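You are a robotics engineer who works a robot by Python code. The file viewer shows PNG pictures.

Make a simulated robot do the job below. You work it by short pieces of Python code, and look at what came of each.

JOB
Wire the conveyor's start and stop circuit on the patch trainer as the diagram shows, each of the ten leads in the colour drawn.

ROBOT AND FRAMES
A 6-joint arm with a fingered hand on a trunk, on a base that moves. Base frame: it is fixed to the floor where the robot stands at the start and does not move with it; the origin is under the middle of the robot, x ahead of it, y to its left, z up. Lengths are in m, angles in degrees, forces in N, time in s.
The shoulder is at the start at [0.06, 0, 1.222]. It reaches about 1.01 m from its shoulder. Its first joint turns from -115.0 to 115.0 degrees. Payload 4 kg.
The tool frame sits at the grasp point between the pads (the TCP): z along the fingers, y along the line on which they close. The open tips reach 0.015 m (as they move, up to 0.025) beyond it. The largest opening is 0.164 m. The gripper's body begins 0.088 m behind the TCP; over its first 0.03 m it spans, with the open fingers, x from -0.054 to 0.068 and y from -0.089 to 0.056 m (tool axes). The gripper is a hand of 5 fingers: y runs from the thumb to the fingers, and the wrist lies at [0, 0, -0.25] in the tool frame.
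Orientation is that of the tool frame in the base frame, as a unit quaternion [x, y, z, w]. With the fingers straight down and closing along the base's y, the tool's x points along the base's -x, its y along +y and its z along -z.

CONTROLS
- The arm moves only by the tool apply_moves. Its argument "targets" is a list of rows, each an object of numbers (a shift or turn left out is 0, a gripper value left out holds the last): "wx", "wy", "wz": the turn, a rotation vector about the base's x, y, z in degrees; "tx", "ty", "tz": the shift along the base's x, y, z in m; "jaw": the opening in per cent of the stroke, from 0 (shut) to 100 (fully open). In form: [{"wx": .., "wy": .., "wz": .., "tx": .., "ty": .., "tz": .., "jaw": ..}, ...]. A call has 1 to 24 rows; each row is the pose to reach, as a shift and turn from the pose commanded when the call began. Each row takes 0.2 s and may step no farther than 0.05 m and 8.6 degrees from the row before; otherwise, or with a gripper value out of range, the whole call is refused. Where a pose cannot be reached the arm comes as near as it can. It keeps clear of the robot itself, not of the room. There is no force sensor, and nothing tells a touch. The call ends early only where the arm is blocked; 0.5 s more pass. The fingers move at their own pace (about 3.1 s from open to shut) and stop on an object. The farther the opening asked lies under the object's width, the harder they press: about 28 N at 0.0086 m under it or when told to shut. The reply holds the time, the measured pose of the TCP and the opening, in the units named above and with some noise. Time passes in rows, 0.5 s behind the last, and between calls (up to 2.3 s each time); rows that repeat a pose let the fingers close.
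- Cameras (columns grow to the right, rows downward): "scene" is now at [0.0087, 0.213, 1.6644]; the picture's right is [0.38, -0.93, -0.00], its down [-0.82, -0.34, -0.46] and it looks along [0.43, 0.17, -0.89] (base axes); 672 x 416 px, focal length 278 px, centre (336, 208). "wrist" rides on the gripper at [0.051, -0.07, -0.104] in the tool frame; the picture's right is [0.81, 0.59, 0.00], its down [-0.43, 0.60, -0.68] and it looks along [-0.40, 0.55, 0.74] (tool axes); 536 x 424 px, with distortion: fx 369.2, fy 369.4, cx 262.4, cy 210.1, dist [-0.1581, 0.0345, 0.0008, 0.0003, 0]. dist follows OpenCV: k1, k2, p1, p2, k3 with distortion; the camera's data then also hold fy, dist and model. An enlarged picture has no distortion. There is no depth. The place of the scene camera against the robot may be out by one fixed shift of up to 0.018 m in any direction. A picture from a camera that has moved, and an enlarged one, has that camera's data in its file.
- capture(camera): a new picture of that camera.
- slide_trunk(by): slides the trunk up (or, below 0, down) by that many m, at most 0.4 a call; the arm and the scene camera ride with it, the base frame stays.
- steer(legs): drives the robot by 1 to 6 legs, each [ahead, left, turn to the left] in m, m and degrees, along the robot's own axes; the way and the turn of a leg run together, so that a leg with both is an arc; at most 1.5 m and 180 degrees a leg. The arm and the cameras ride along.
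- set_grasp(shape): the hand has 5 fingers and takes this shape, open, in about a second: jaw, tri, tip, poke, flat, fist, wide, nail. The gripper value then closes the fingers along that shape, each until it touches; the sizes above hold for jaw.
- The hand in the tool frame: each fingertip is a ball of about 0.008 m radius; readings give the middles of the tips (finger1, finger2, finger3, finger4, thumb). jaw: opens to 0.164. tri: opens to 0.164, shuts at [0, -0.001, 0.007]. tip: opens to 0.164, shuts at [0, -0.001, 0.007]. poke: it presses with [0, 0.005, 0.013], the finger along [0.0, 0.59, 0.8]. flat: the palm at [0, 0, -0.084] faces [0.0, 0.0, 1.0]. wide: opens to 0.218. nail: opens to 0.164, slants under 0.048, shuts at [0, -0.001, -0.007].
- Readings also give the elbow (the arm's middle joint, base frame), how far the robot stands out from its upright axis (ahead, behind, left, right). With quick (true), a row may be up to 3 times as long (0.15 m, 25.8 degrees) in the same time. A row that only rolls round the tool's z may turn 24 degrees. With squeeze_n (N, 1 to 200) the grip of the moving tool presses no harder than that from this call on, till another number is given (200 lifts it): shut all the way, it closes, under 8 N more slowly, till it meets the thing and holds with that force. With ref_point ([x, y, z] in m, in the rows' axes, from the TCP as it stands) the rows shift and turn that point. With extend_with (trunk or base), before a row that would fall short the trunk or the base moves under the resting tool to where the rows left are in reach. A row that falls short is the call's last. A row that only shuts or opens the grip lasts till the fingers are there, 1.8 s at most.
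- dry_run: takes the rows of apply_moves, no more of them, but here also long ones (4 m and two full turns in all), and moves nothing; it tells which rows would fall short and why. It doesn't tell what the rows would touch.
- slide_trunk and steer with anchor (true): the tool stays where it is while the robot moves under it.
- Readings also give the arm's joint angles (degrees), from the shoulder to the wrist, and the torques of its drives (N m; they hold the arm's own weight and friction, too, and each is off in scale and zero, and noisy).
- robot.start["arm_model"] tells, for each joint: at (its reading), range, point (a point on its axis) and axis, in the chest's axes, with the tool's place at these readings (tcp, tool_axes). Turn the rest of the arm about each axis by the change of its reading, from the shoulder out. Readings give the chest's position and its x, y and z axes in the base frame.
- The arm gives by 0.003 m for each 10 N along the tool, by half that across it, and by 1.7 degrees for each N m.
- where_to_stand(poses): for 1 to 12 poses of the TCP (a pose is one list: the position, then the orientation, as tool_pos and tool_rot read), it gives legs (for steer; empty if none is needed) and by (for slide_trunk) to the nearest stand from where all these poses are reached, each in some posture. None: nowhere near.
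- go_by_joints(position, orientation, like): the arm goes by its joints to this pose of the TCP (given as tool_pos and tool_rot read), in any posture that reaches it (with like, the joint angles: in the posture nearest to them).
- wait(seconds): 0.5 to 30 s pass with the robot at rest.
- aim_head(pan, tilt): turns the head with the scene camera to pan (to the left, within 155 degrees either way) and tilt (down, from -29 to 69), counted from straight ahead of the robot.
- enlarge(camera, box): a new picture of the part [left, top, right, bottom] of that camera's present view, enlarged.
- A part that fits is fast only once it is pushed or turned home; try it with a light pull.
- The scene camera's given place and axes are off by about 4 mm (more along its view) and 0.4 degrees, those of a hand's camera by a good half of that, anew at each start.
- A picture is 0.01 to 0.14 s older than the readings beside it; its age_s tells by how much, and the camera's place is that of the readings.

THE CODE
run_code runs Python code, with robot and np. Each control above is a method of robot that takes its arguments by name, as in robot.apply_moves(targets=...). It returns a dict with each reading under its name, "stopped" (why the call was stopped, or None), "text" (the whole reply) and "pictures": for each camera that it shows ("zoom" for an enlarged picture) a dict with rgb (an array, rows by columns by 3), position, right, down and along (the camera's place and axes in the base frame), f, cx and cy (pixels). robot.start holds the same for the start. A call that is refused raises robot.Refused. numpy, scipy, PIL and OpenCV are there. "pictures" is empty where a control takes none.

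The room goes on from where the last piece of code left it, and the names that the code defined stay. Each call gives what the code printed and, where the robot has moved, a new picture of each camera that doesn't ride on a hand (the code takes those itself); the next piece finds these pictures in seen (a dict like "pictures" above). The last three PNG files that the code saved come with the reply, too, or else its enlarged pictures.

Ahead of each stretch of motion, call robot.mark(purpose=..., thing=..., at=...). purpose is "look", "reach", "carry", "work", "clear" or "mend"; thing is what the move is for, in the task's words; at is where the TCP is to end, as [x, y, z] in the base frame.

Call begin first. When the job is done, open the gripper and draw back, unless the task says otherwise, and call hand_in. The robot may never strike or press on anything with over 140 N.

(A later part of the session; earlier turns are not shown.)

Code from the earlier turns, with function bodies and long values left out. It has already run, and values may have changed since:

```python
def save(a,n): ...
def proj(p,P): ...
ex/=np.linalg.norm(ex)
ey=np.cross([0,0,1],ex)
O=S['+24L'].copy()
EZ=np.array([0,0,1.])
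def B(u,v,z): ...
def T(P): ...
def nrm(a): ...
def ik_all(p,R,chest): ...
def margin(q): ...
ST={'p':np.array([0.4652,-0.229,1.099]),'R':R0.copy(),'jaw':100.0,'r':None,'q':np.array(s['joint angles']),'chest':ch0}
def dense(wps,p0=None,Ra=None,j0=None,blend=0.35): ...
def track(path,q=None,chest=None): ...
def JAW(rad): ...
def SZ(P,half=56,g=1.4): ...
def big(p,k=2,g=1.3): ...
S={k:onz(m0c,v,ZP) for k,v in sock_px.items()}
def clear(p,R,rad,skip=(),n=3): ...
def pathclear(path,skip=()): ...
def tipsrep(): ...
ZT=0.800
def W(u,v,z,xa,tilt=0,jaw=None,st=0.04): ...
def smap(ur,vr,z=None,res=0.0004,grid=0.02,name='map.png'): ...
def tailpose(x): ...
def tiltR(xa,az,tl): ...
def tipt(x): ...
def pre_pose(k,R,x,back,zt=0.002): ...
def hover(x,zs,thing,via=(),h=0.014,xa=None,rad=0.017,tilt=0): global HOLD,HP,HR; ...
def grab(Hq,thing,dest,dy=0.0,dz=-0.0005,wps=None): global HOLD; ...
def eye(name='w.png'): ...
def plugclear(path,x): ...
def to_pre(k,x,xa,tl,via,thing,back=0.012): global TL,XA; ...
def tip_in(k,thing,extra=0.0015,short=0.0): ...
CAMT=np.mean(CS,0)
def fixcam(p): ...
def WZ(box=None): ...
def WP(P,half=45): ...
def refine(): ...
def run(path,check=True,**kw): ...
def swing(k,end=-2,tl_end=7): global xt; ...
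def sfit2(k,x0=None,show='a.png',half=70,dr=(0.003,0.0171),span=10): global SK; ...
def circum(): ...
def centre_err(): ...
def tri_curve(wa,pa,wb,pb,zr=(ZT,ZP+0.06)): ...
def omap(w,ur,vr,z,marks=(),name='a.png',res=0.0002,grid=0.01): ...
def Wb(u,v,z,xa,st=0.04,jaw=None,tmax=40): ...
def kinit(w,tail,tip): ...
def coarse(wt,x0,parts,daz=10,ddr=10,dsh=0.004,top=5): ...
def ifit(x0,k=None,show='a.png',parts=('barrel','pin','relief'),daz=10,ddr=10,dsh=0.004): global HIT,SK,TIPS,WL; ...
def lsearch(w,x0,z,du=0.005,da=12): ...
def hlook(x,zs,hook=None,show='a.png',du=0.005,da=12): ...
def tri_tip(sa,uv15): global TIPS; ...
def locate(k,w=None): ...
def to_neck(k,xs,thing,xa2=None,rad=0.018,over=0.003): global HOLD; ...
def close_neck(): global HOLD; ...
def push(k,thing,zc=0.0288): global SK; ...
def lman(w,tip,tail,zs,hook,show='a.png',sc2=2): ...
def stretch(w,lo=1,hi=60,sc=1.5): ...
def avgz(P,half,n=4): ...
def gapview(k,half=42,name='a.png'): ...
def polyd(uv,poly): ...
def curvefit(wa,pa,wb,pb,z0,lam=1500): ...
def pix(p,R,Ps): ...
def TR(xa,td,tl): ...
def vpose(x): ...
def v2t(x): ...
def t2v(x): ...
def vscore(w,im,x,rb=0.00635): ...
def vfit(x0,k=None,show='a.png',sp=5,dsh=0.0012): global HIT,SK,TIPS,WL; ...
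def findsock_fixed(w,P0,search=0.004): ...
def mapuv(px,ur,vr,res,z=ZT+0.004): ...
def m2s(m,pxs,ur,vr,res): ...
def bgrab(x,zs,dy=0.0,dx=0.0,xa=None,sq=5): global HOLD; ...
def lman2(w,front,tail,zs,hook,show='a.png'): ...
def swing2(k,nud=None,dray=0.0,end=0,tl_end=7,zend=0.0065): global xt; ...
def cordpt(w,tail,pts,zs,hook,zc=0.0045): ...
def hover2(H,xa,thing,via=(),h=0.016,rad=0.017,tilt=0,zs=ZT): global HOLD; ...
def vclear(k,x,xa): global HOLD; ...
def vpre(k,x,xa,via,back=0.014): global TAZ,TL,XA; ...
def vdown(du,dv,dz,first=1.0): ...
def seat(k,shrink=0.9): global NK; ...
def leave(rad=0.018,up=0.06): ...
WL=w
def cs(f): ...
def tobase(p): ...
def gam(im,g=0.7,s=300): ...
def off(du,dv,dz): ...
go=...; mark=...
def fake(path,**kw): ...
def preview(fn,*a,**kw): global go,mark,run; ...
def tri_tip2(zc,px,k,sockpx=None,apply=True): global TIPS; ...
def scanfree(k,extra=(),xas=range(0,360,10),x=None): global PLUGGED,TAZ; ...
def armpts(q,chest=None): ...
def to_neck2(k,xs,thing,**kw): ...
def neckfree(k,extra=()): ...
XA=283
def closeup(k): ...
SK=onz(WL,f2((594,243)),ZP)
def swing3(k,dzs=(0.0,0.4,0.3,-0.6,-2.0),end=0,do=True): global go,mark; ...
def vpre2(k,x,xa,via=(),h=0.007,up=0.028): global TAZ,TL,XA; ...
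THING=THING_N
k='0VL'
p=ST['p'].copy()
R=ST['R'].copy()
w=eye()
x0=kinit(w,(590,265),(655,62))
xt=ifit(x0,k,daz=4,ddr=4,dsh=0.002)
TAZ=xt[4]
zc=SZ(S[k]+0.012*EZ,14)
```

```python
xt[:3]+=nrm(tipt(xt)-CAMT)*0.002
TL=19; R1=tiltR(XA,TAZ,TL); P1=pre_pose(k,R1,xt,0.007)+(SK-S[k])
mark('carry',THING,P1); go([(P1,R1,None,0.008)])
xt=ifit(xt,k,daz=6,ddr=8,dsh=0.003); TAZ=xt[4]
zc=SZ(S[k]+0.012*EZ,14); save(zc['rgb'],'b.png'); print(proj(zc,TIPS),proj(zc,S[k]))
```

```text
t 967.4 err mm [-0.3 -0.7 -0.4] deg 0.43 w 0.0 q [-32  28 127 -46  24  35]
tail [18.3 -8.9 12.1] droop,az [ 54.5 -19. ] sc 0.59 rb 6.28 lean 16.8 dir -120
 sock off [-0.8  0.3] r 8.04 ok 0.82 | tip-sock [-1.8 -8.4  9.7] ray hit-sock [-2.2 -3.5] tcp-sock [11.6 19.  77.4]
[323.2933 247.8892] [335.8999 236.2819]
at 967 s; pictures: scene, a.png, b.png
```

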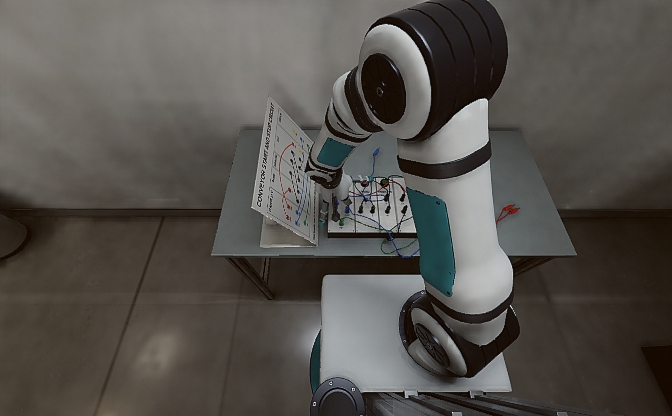

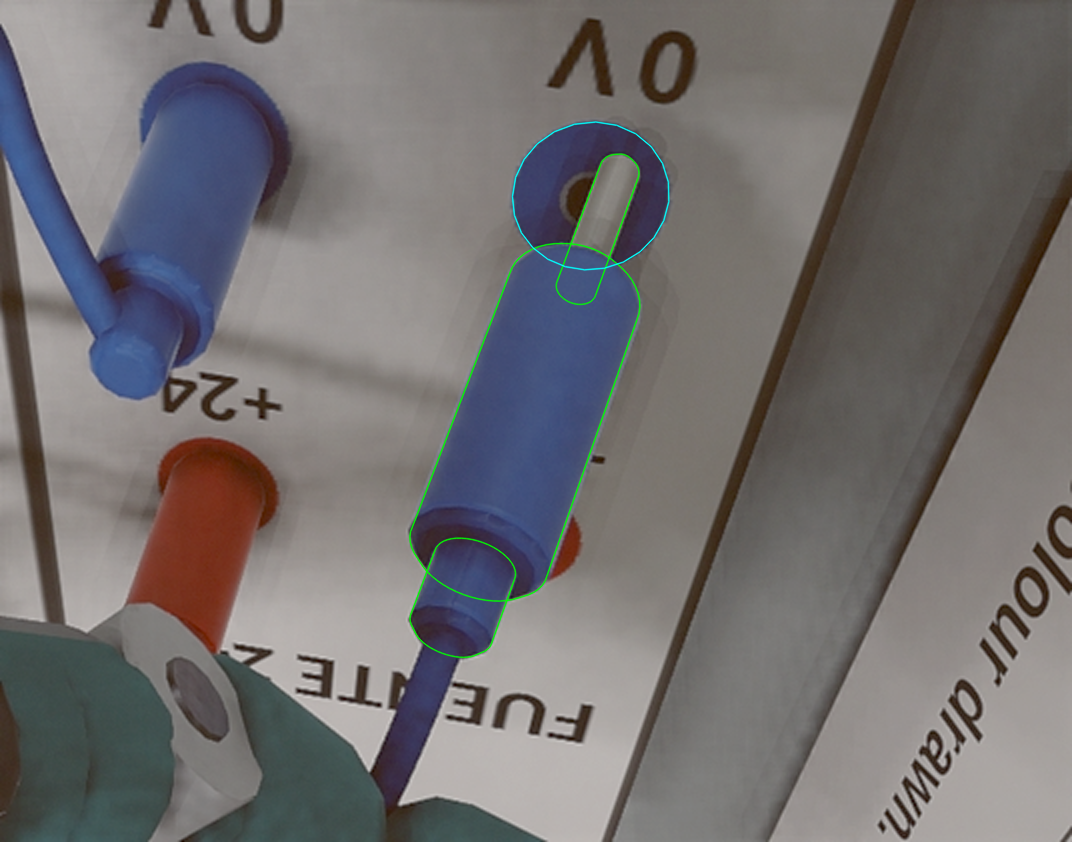

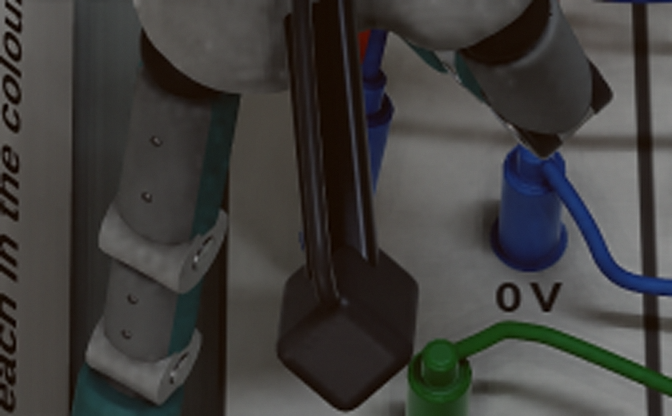

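```python
o=np.array(WL['position']); r_=nrm(TIPS-o); dp=SK+0.0005*EZ-TIPS; al=dp@r_; lat=dp-al*r_
print(np.round(1000*(T(O+lat)),1),al*1000, np.round(T(O+r_),2))
p=ST['p'].copy(); R=ST['R'].copy(); p1=p+lat+(al-0.0005)*r_
mark('work',THING,p1); go([(p+lat+0.002*r_,R,None,0.005),(p1,R,None,0.004)])
xt=ifit(xt,k,daz=4,ddr=4,dsh=0.002); closeup(k)
```

```text
[2.3 2.2 1.2] 12.089113352460618 [-0.04  0.51 -0.86]
t 968.5 err mm [-1.1 -2.1 -0.7] deg 0.53 w 0.0 q [-32  30 125 -47  23  36]
tail [18.3 -9.  12. ] droop,az [ 55.  -19.5] sc 0.57 rb 6.31 lean 16.3 dir -119
 sock off [-1.  -0.1] r 8.07 ok 0.82 | tip-sock [-0.  -1.1  0.6] ray hit-sock [ 0.  -1.6] tcp-sock [12.8 26.2 68.3]
at 969 s; pictures: scene, a.png, b.png
```

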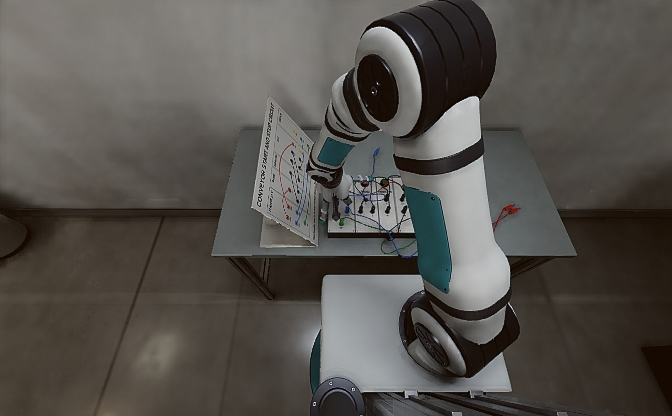

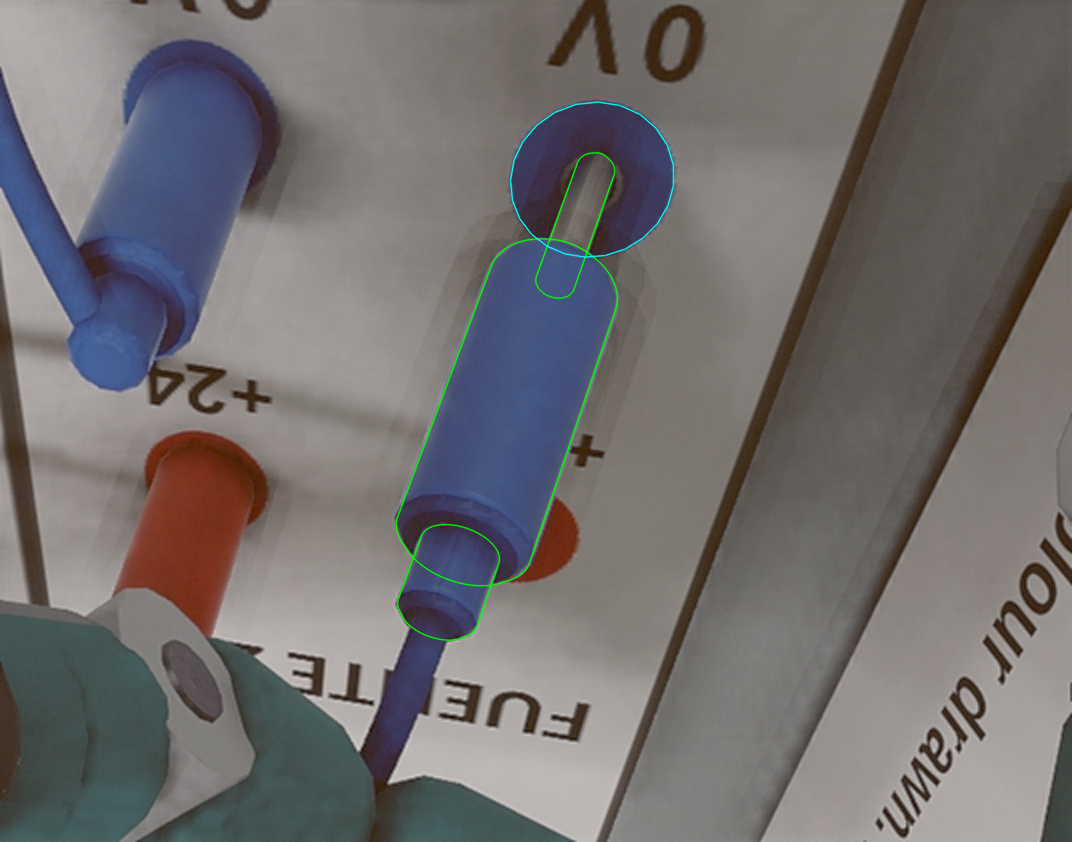

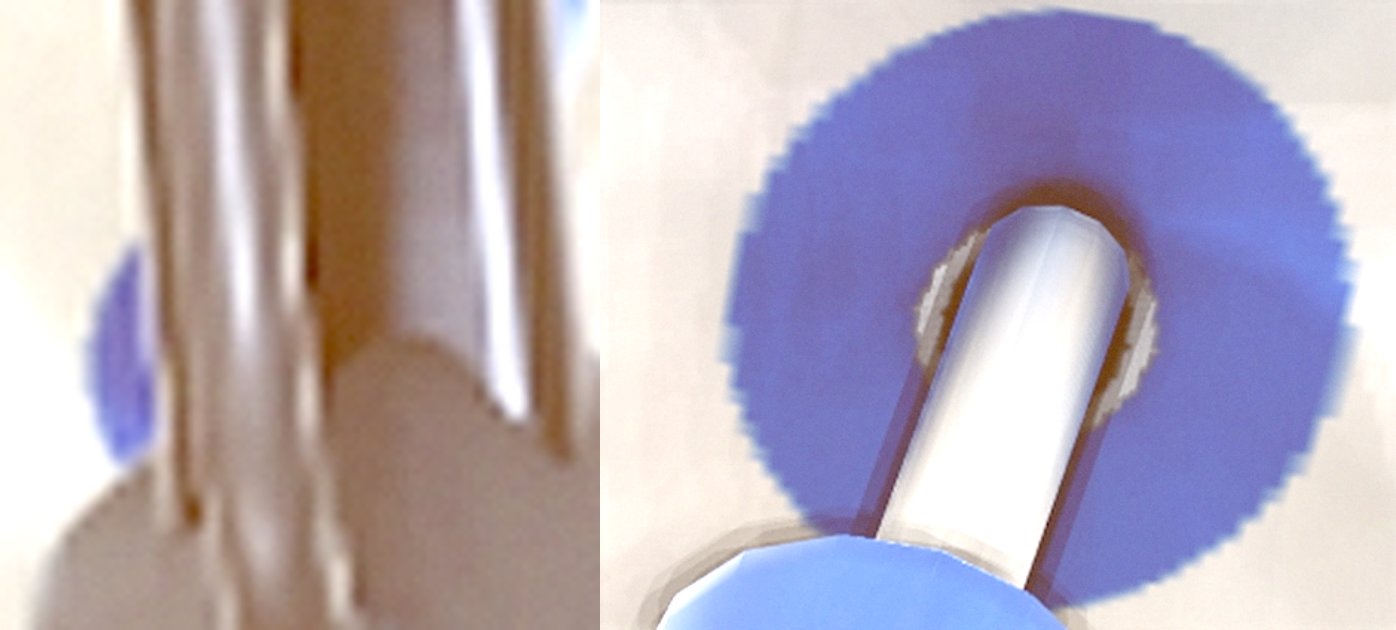

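```python
p=ST['p'].copy(); R=ST['R'].copy()
go([(p+0.001*(0.3*ex+1.9*ey+0.2*EZ),R,None,0.003),(p+0.001*(0.3*ex+2.4*ey-2.3*EZ),R,None,0.003)])
xt=ifit(xt,k,daz=4,ddr=4,dsh=0.002); closeup(k)
```

```text
t 969.5 err mm [-0.9 -1.1 -0.8] deg 0.52 w 0.0 q [-32  31 125 -48  23  36]
tail [18.1 -8.3 13.2] droop,az [ 53.6 -19.8] sc 0.57 rb 6.36 lean 17.8 dir -119
 sock off [-1.1  0.4] r 8.05 ok 0.79 | tip-sock [ 0.   1.5 -2.5] ray hit-sock [ 0.2 -0.8] tcp-sock [13.4 29.  65.9]
at 971 s; pictures: scene, a.png, b.png
```

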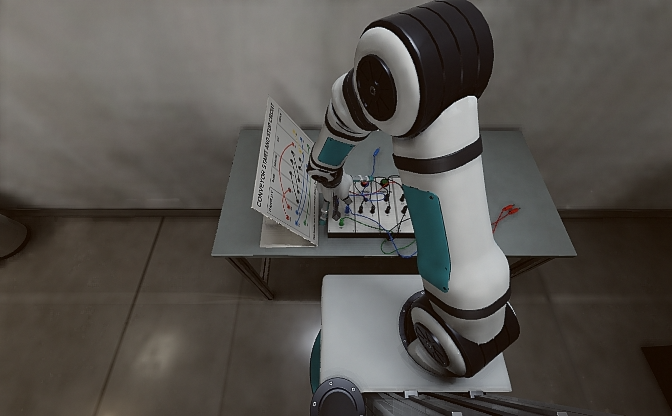

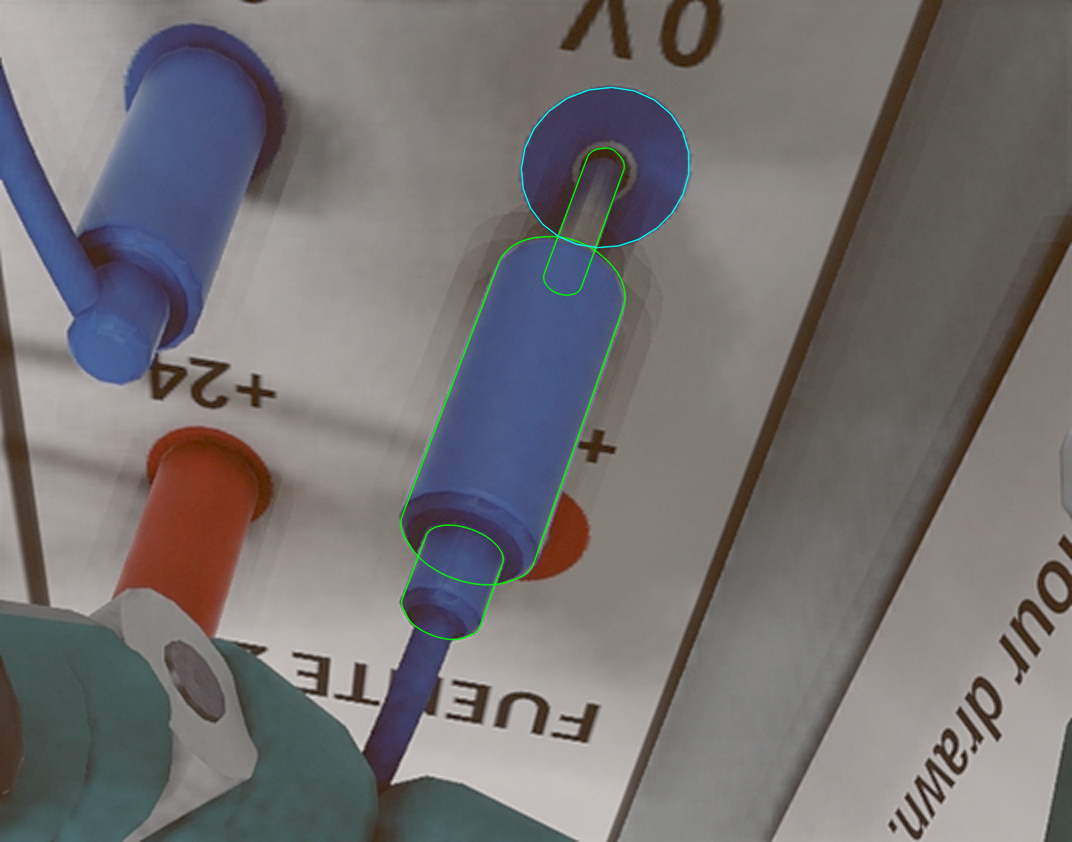

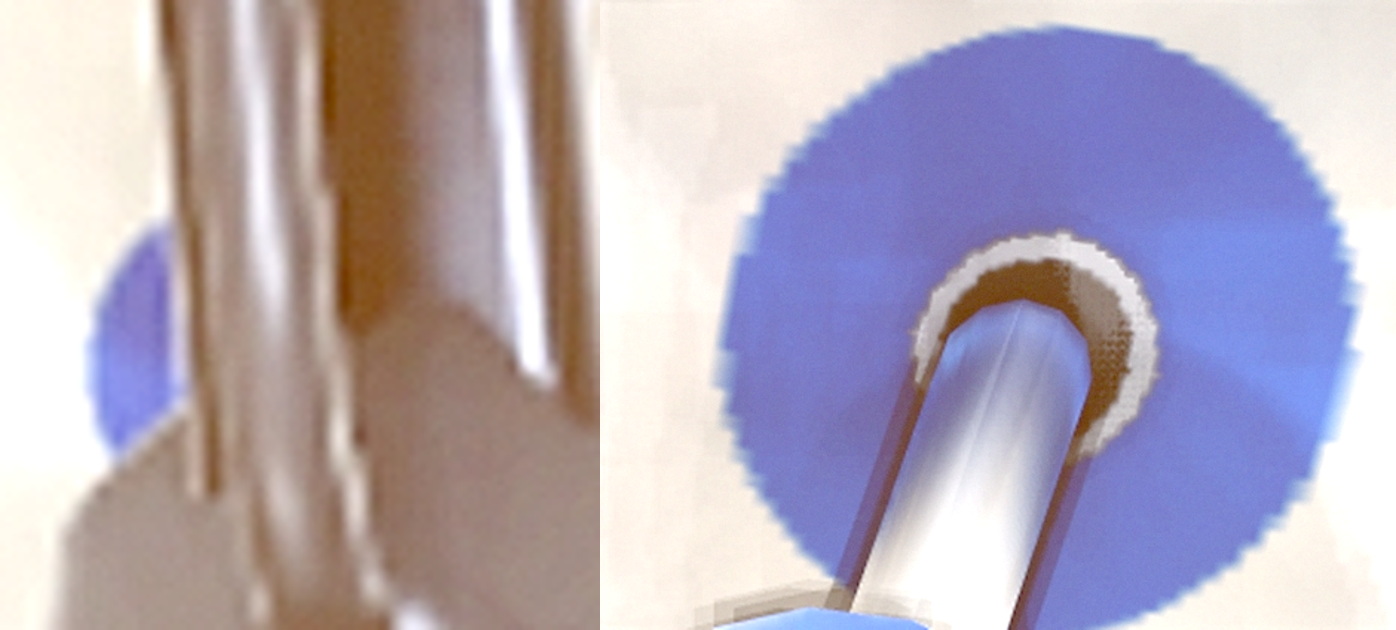

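```python
p=ST['p'].copy(); R=ST['R'].copy(); dw=ST['Rm']@tailpose(xt)[1]; h=nrm(dw*[1,1,0])
wps=[(p+0.003*dw,R,None,0.003),(p+0.003*dw+0.004*h-0.0008*EZ,R,None,0.0045),(p+0.003*dw+0.0085*h-0.002*EZ,R,None,0.005)]
mark('work',THING,wps[-1][0]); go(wps)
xs=sfit2(k,dr=(0.001,0.012),span=12); closeup(k)
```

```text
t 972.1 err mm [-1.4 -0.9 -0.8] deg 0.51 w 0.0 q [-33  31 125 -49  22  38]
depth 3.1 lean [-2.5  0.8] sc 1.24 r 8.10 ok 0.72 | rear-sock [ 2.  -0.6 42.9] tcp-sock [ 8.1 20.8 61.1] neck in tool [ 21.7 -13.8   6.9]
at 972 s; pictures: scene, a.png, b.png
```

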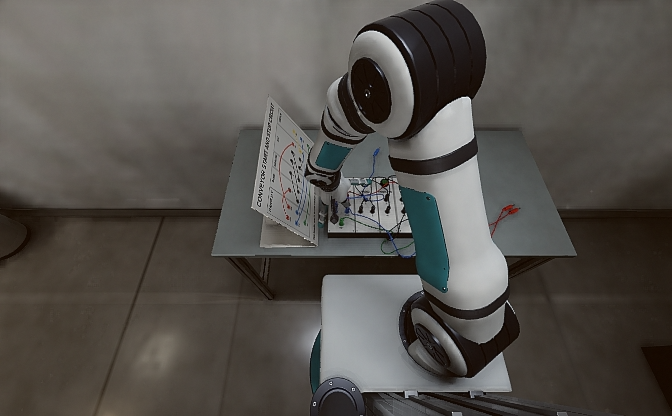

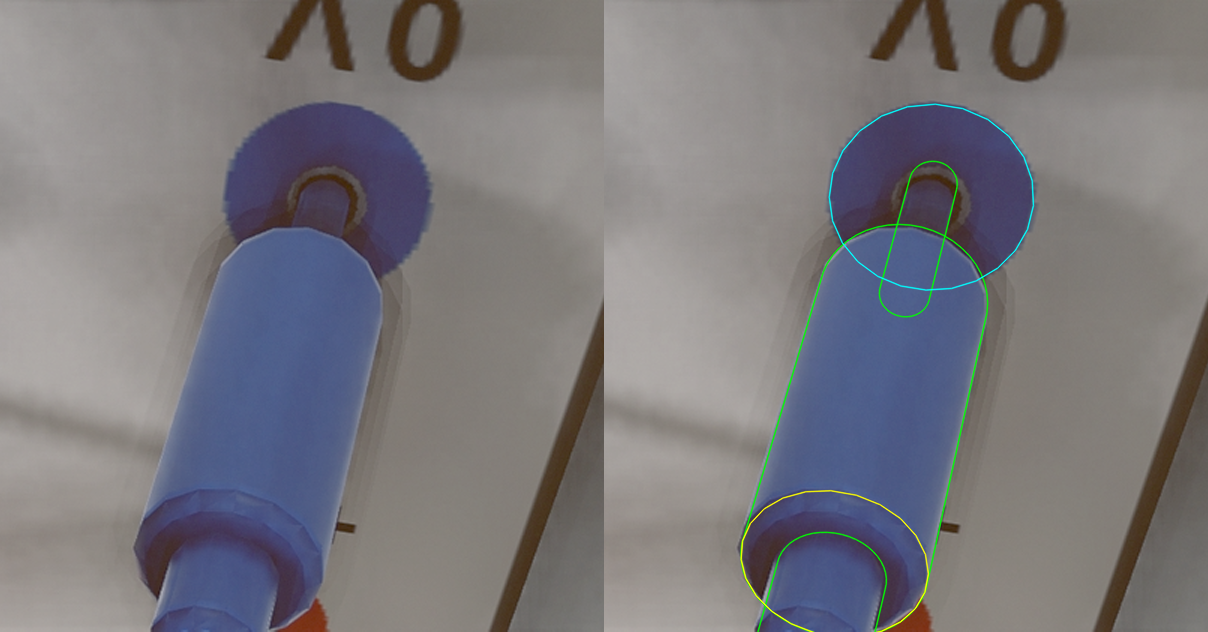

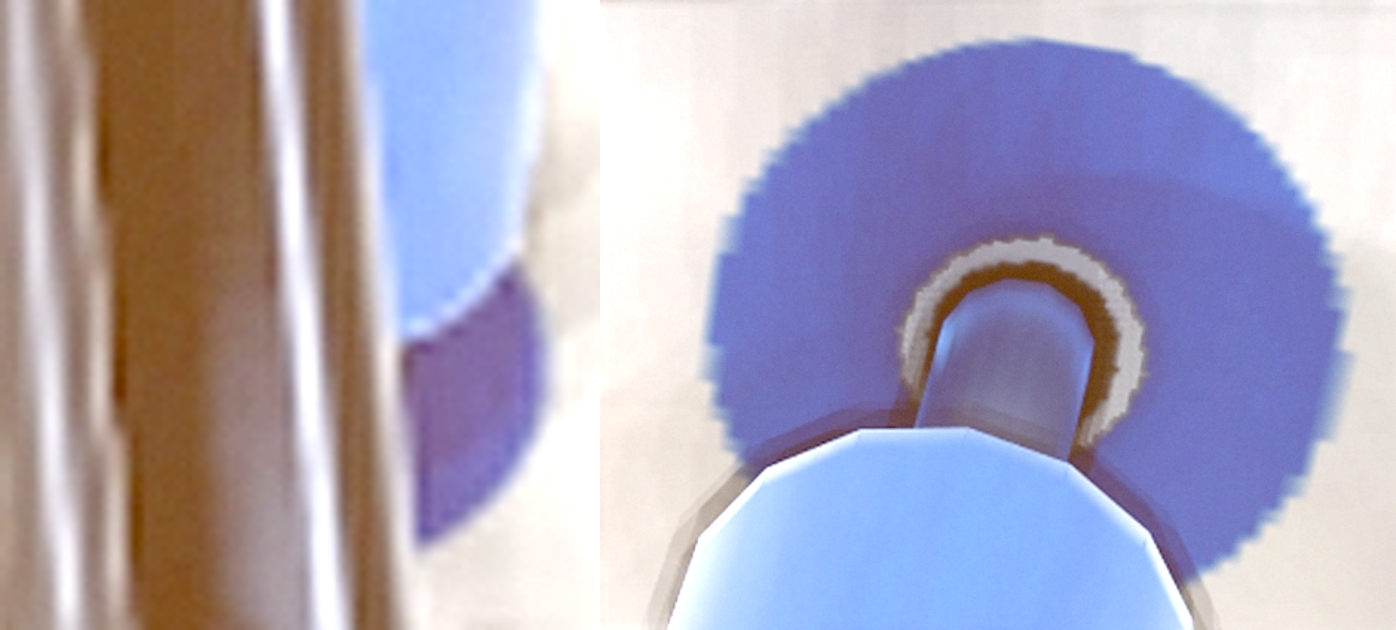

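```python
pth=to_neck2(k,xs,THING); print(track(pth)[1:])
mark('reach',THING,pth[-1][0]); run(pth); HOLD=False
xs=sfit2(k,dr=(0.002,0.006)); w=eye()
```

```text
[[9.5, 21.8, 61.8], [9.2, 21.0, 61.3], [7.2, 15.8, 57.5], [4.2, 8.2, 52.1], [1.8, 1.8, 47.4]] [((0.0132, 'plug 0VR', 'tip270'), 2), ((0.0144, 'plug 0VR', 'tip270'), 3)]
(np.float64(21.725549417718213), np.float64(21.479204266210004))
t 974.5 err mm [ 0.7 -0.6 -0.6] deg 0.34 w 0.0208 q [-25  34 121   0  26 -14]
depth 1.8 lean [-6.3  7.1] sc 1.19 r 8.04 ok 0.71 | rear-sock [ 5.2 -5.8 43.5] tcp-sock [ 2.3  2.6 46.9] neck in tool [ 3.2 -8.9 -0.2]
at 975 s; pictures: scene, a.png, w.png
```

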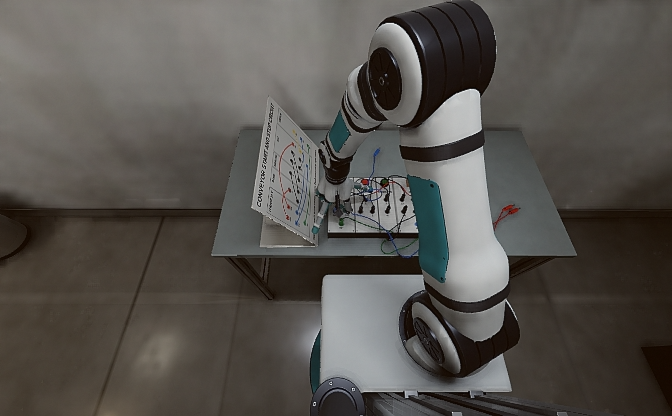

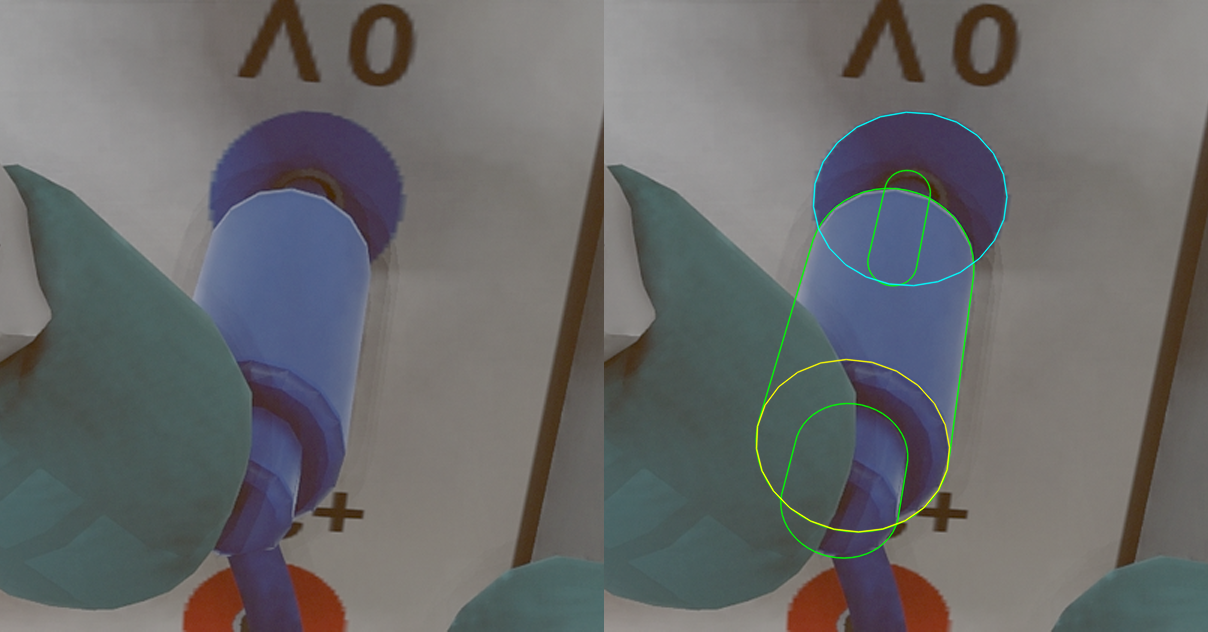

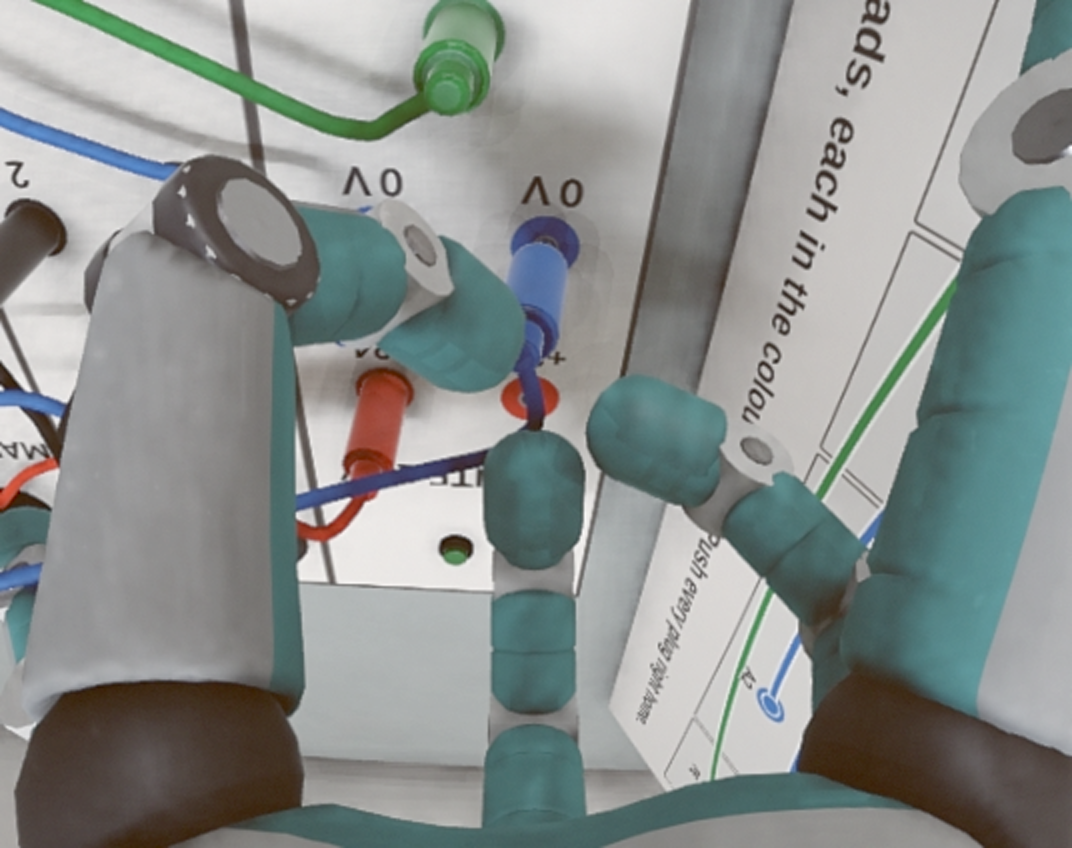

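```python
seat(k,shrink=0.75)
```

```text
t 976.5 err mm [-1.1 -1.  -0.9] deg 0.36 w 0.0 q [-26  33 122   0  25 -14]
cup [-1.2  0.8] r 7.0 z -3.1 off socket [ 3.2 -3.2] height 46.2
cup [-1.2  0.8] r 7.0 z -3.1 off socket [ 3.7 -3.8] height 46.2
t 980.1 err mm [-0.8 -1.2  0.7] deg 0.39 w 0.0 q [-26  36 120   0  24 -14]
cup [-0.2  1.1] r 7.0 z -3.4 off socket [-0.6 -0.6] height 29.5
t 981.8 err mm [-0.8 -0.8  0.1] deg 0.34 w 0.0 q [-26  37 120   0  23 -14]
cup [-0.2  1.1] r 7.0 z -3.4 off socket [-0.6 -0.3] height 24.1
[-1.8 -0.   0. ] 0.00793500023709795 0.3888888888888889
at 984 s; pictures: scene, a.png
```

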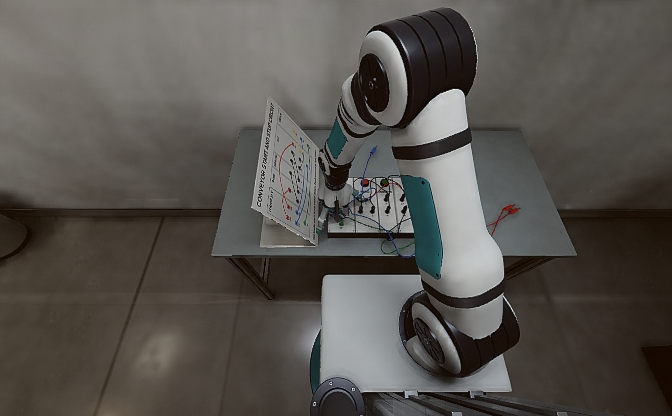

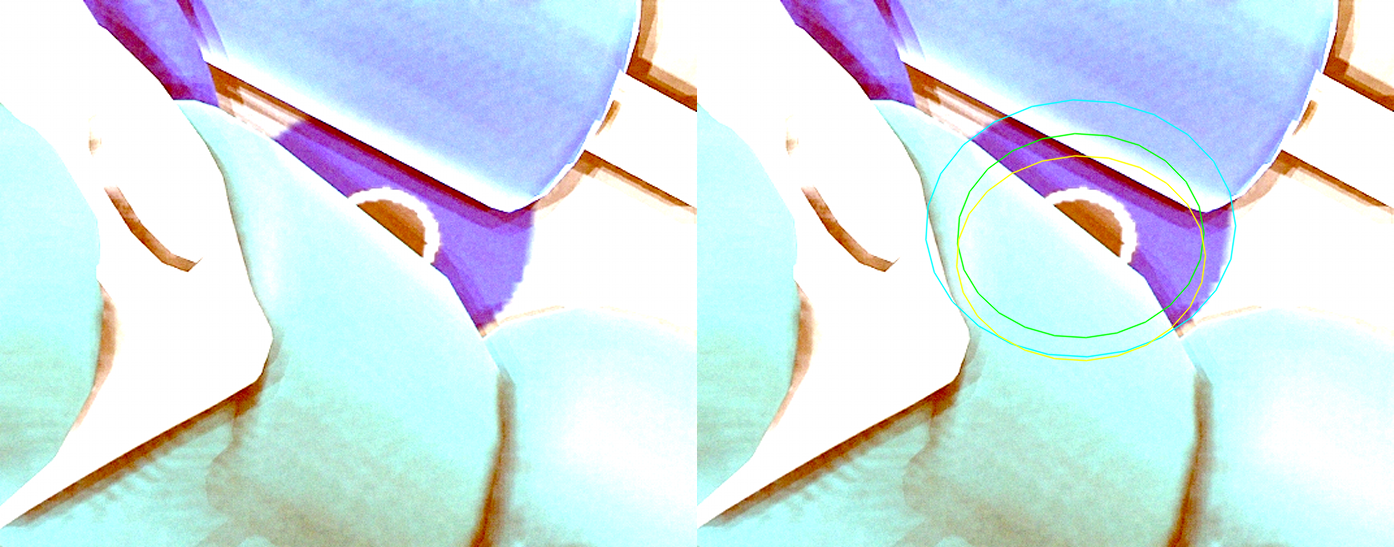

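```python
w=eye(); tipsrep()
z_=SZ(S[k]+0.01*EZ,30); save(big(z_,1.5,1.6),'a.png')
```

```text
tips r [93.   7.2  7.8 94.1  5.9] az [ -18.3   29.1  142.8 -162.1  -87.1] z [ 5.  -3.  -2.6  4.4 -4.7] tcp [-0.0131 -0.0422  0.8686] tq [-0.91, -26.41, -0.1, -4.78]
at 987 s; pictures: w.png, a.png
```

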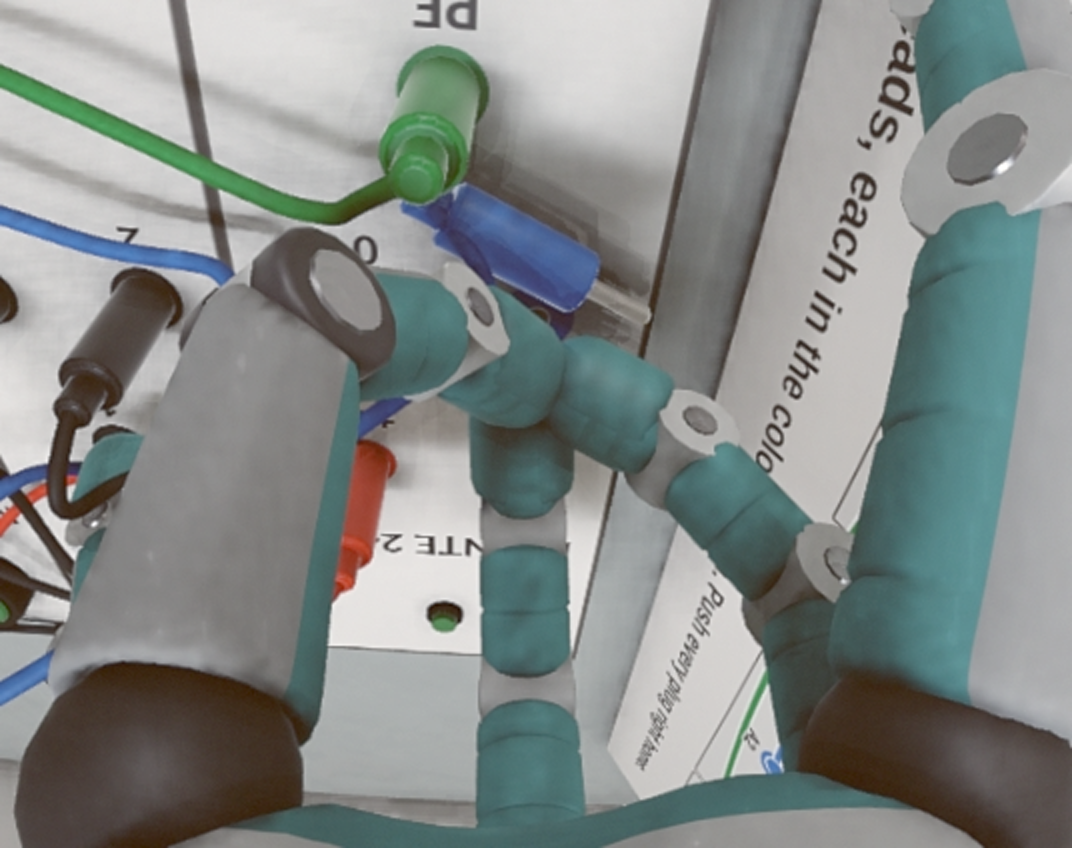

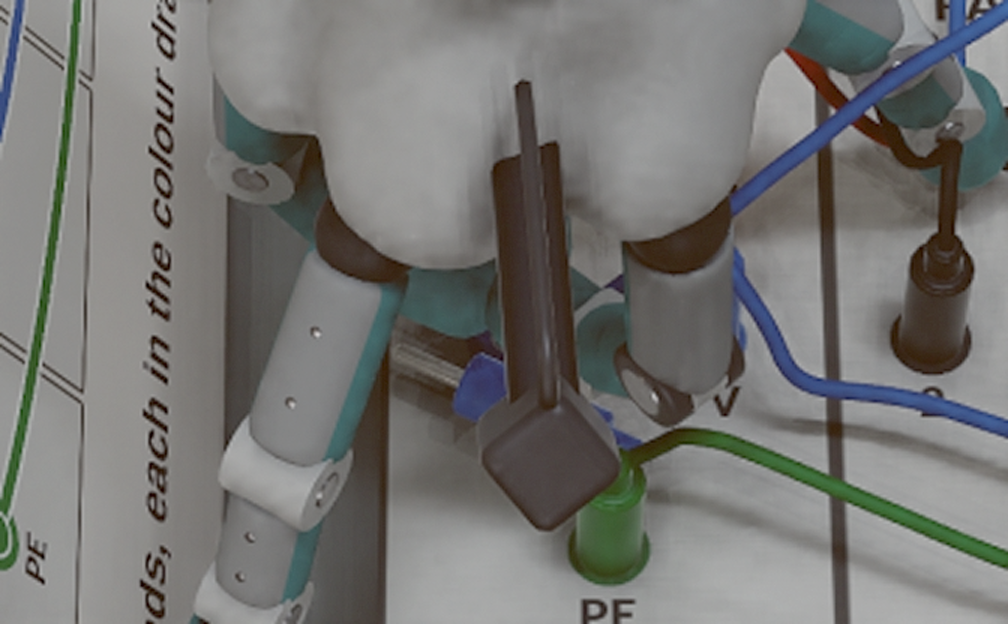

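```python
z_=SZ(B(0.08,0.06,0.87),56); save(big(z_,2,1.6),'a.png')
print(np.round(T(ST['pm']+ST['Rm']@ST['tips'][3]),3),np.round(T(ST['pm']+ST['Rm']@ST['tips'][0]),3))
w=WZ([130,40,400,250]); save(big(w,2,2.0),'b.png')
```

```text
[ 0.074 -0.007  0.865] [-0.062 -0.121  0.864]
at 991 s; pictures: a.png, b.png
```

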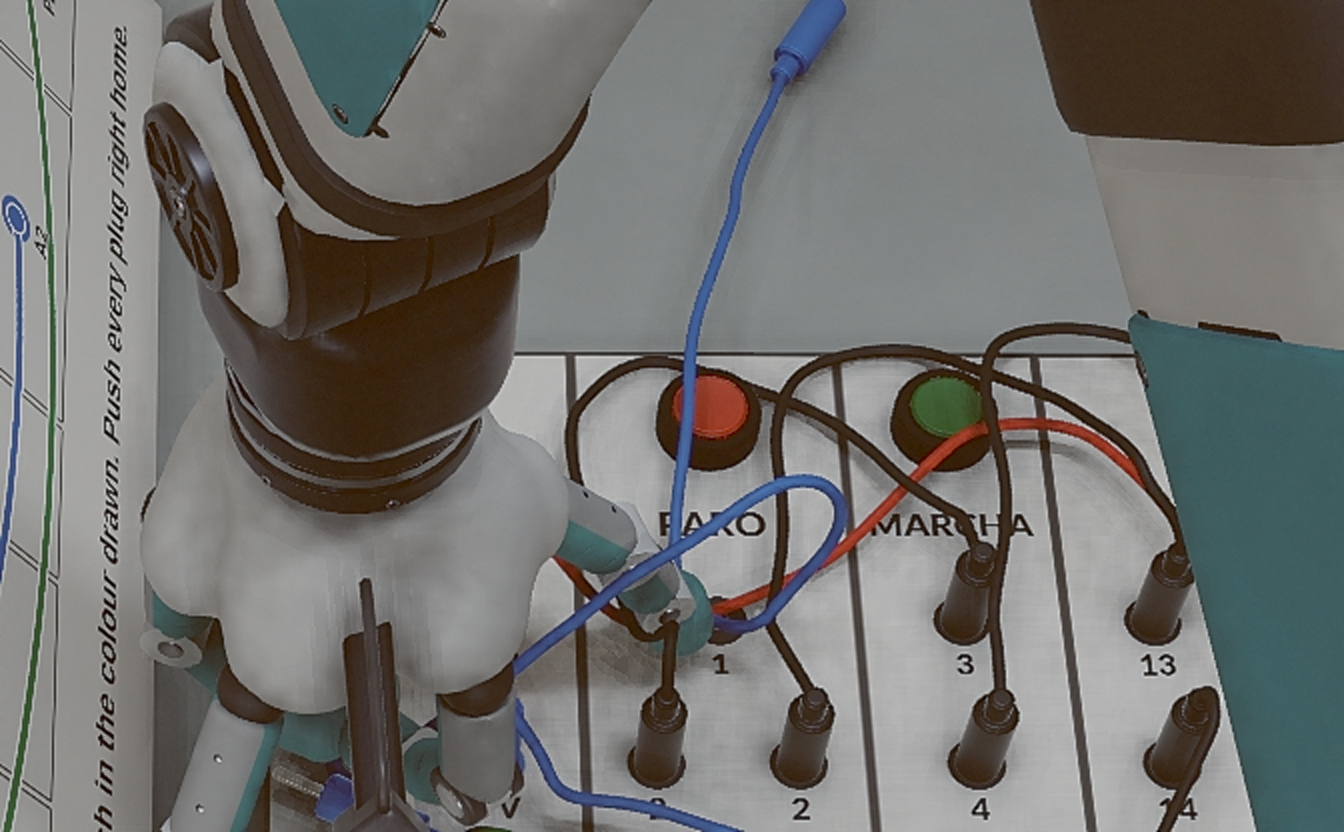

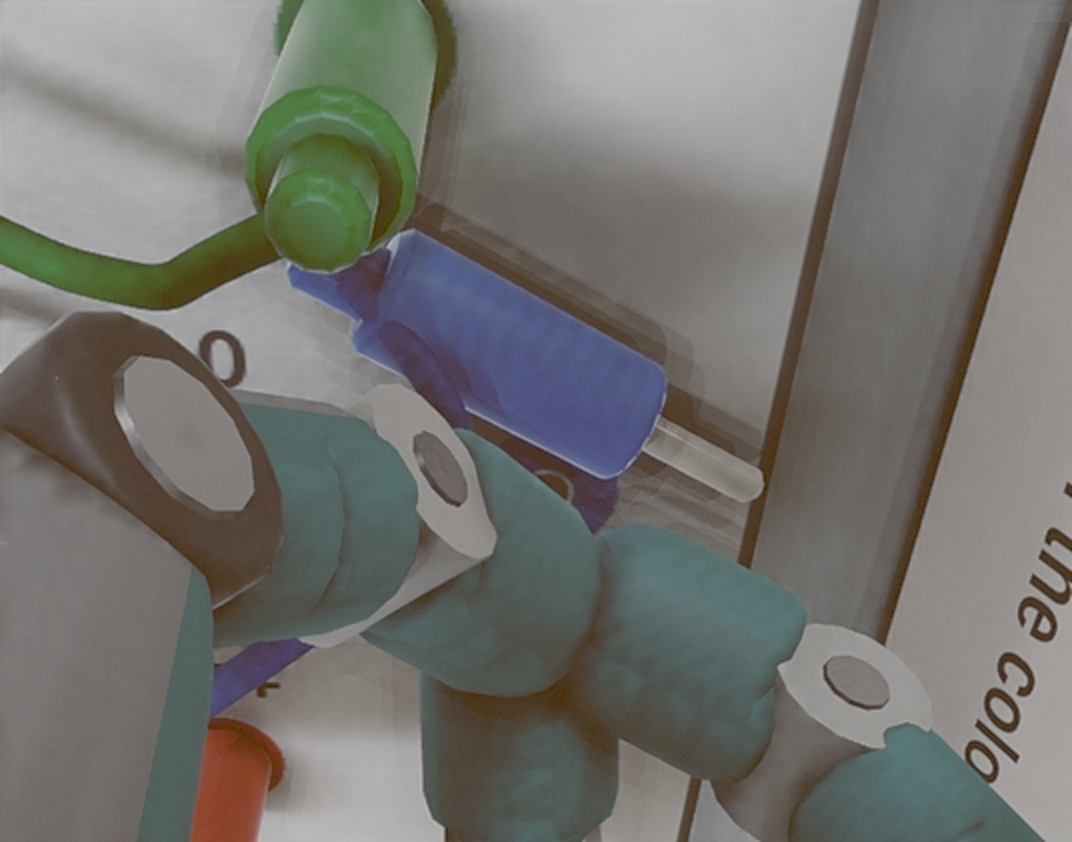

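```python
HOLD=False
p=ST['p'].copy(); R=ST['R'].copy()
mark('mend',THING,p+0.025*EZ)
go([(p+0.008*EZ,R,JAW(0.012),0.005),(p+0.025*EZ,R,JAW(0.017),0.007)])
w=WZ(); save(big(w,2,1.7),'w.png')
z_=SZ(B(0.04,0.0,0.87),40); save(big(z_,2,1.6),'a.png')
```

```text
t 993.2 err mm [ 0.8 -2.2 -0.3] deg 0.32 w 0.0185 q [-26  33 121   0  26 -14]
at 994 s; pictures: scene, w.png, a.png
```

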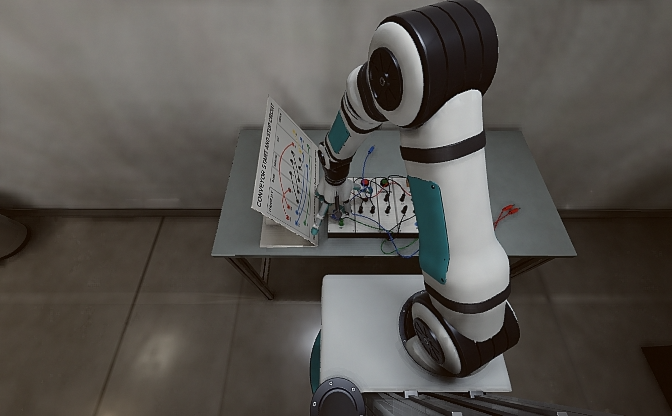

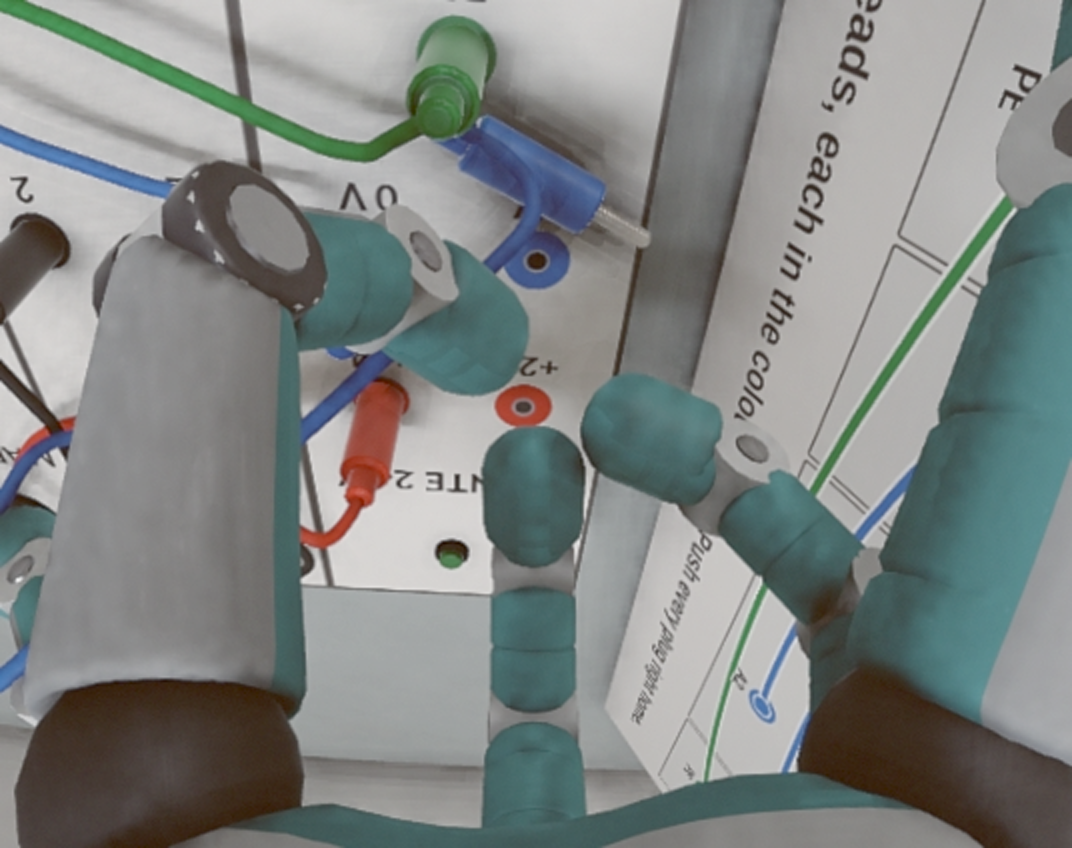

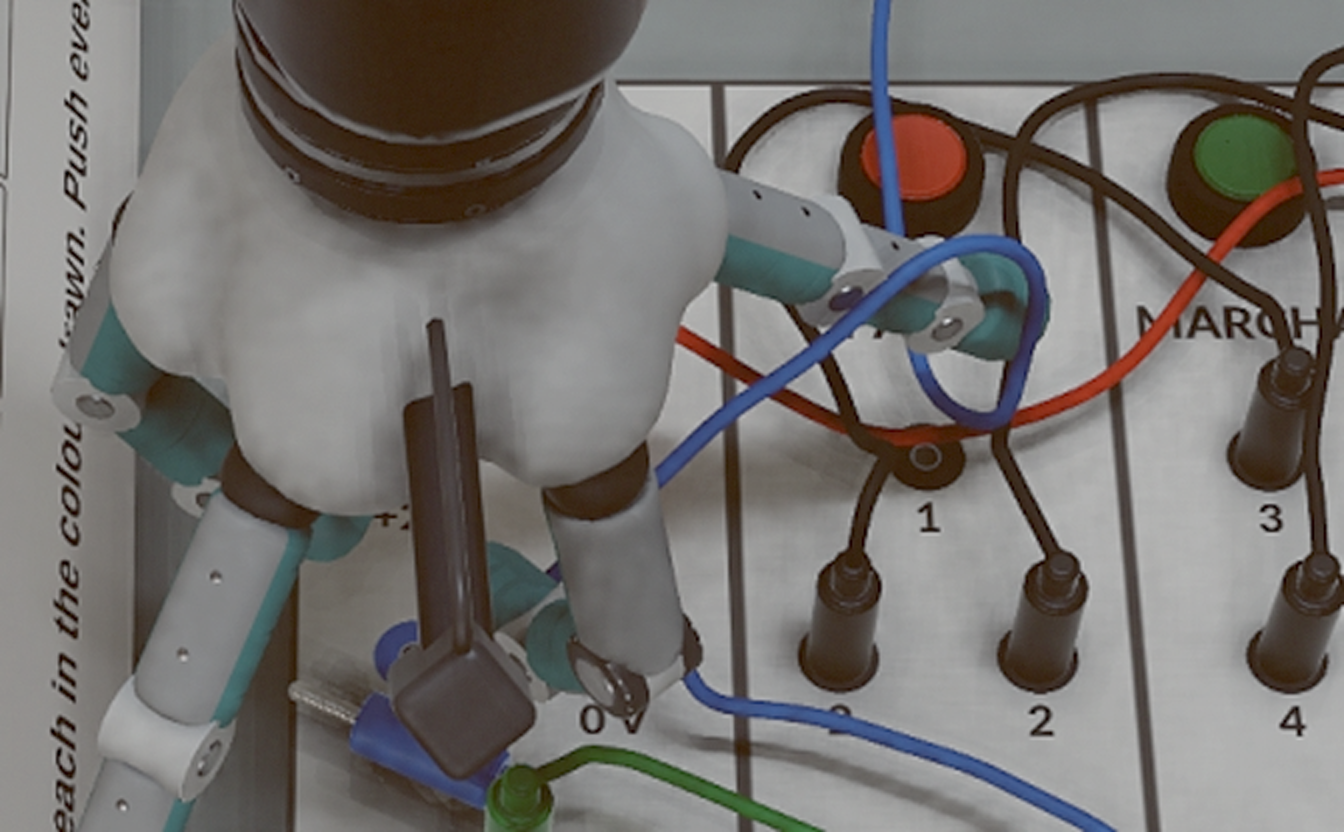

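```python
m=smap((0.02,0.26),(0.10,0.33),res=0.0003,z=ZT+0.005)
```

```text
at 994 s; pictures: map.png
```

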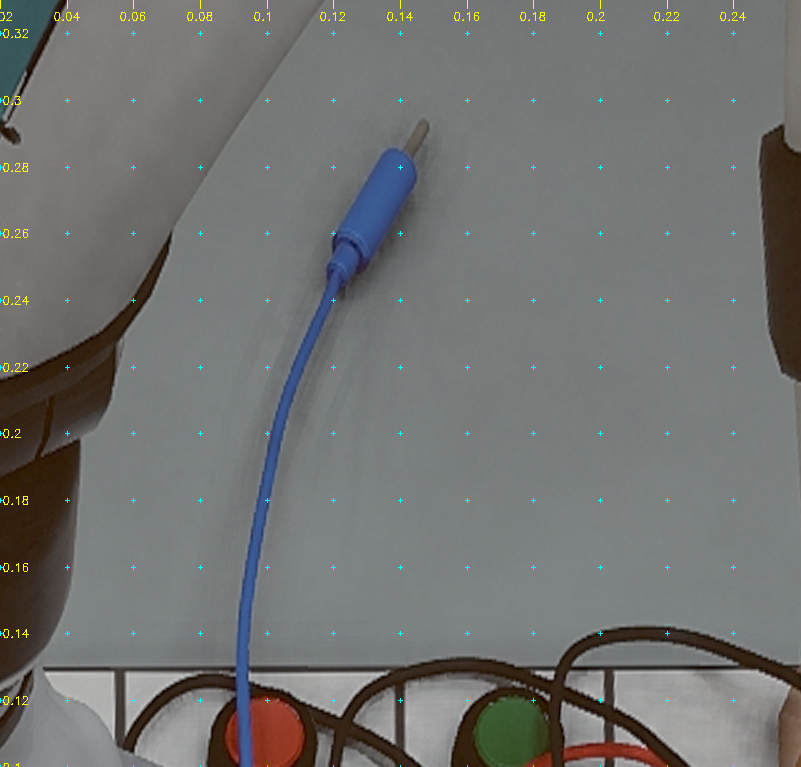

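```python
H=B(0.111,0.225,ZT+0.003)
path=dense([W(-0.028,-0.05,0.925,222,st=0.02),W(-0.028,-0.045,0.985,218,st=0.03)])
print(len(path),track(path)[1:],pathclear(path))
mark('mend',THING,H); run(path)
z_=SZ(B(0.06,0.03,0.89),56); save(big(z_,2,1.6),'a.png')
```

```text
4 (np.float64(3.8854044092212376), np.float64(25.177201018029436)) [((0.0285, 'plug PEL', 'tip270'), 0), ((0.0431, 'plug PEL', 'tip270'), 1)]
t 995.0 err mm [ 0.3 -0.4  2.7] deg 0.41 w 0.0184 q [-28  21 122   0  38 -10]
at 995 s; pictures: scene, a.png
```

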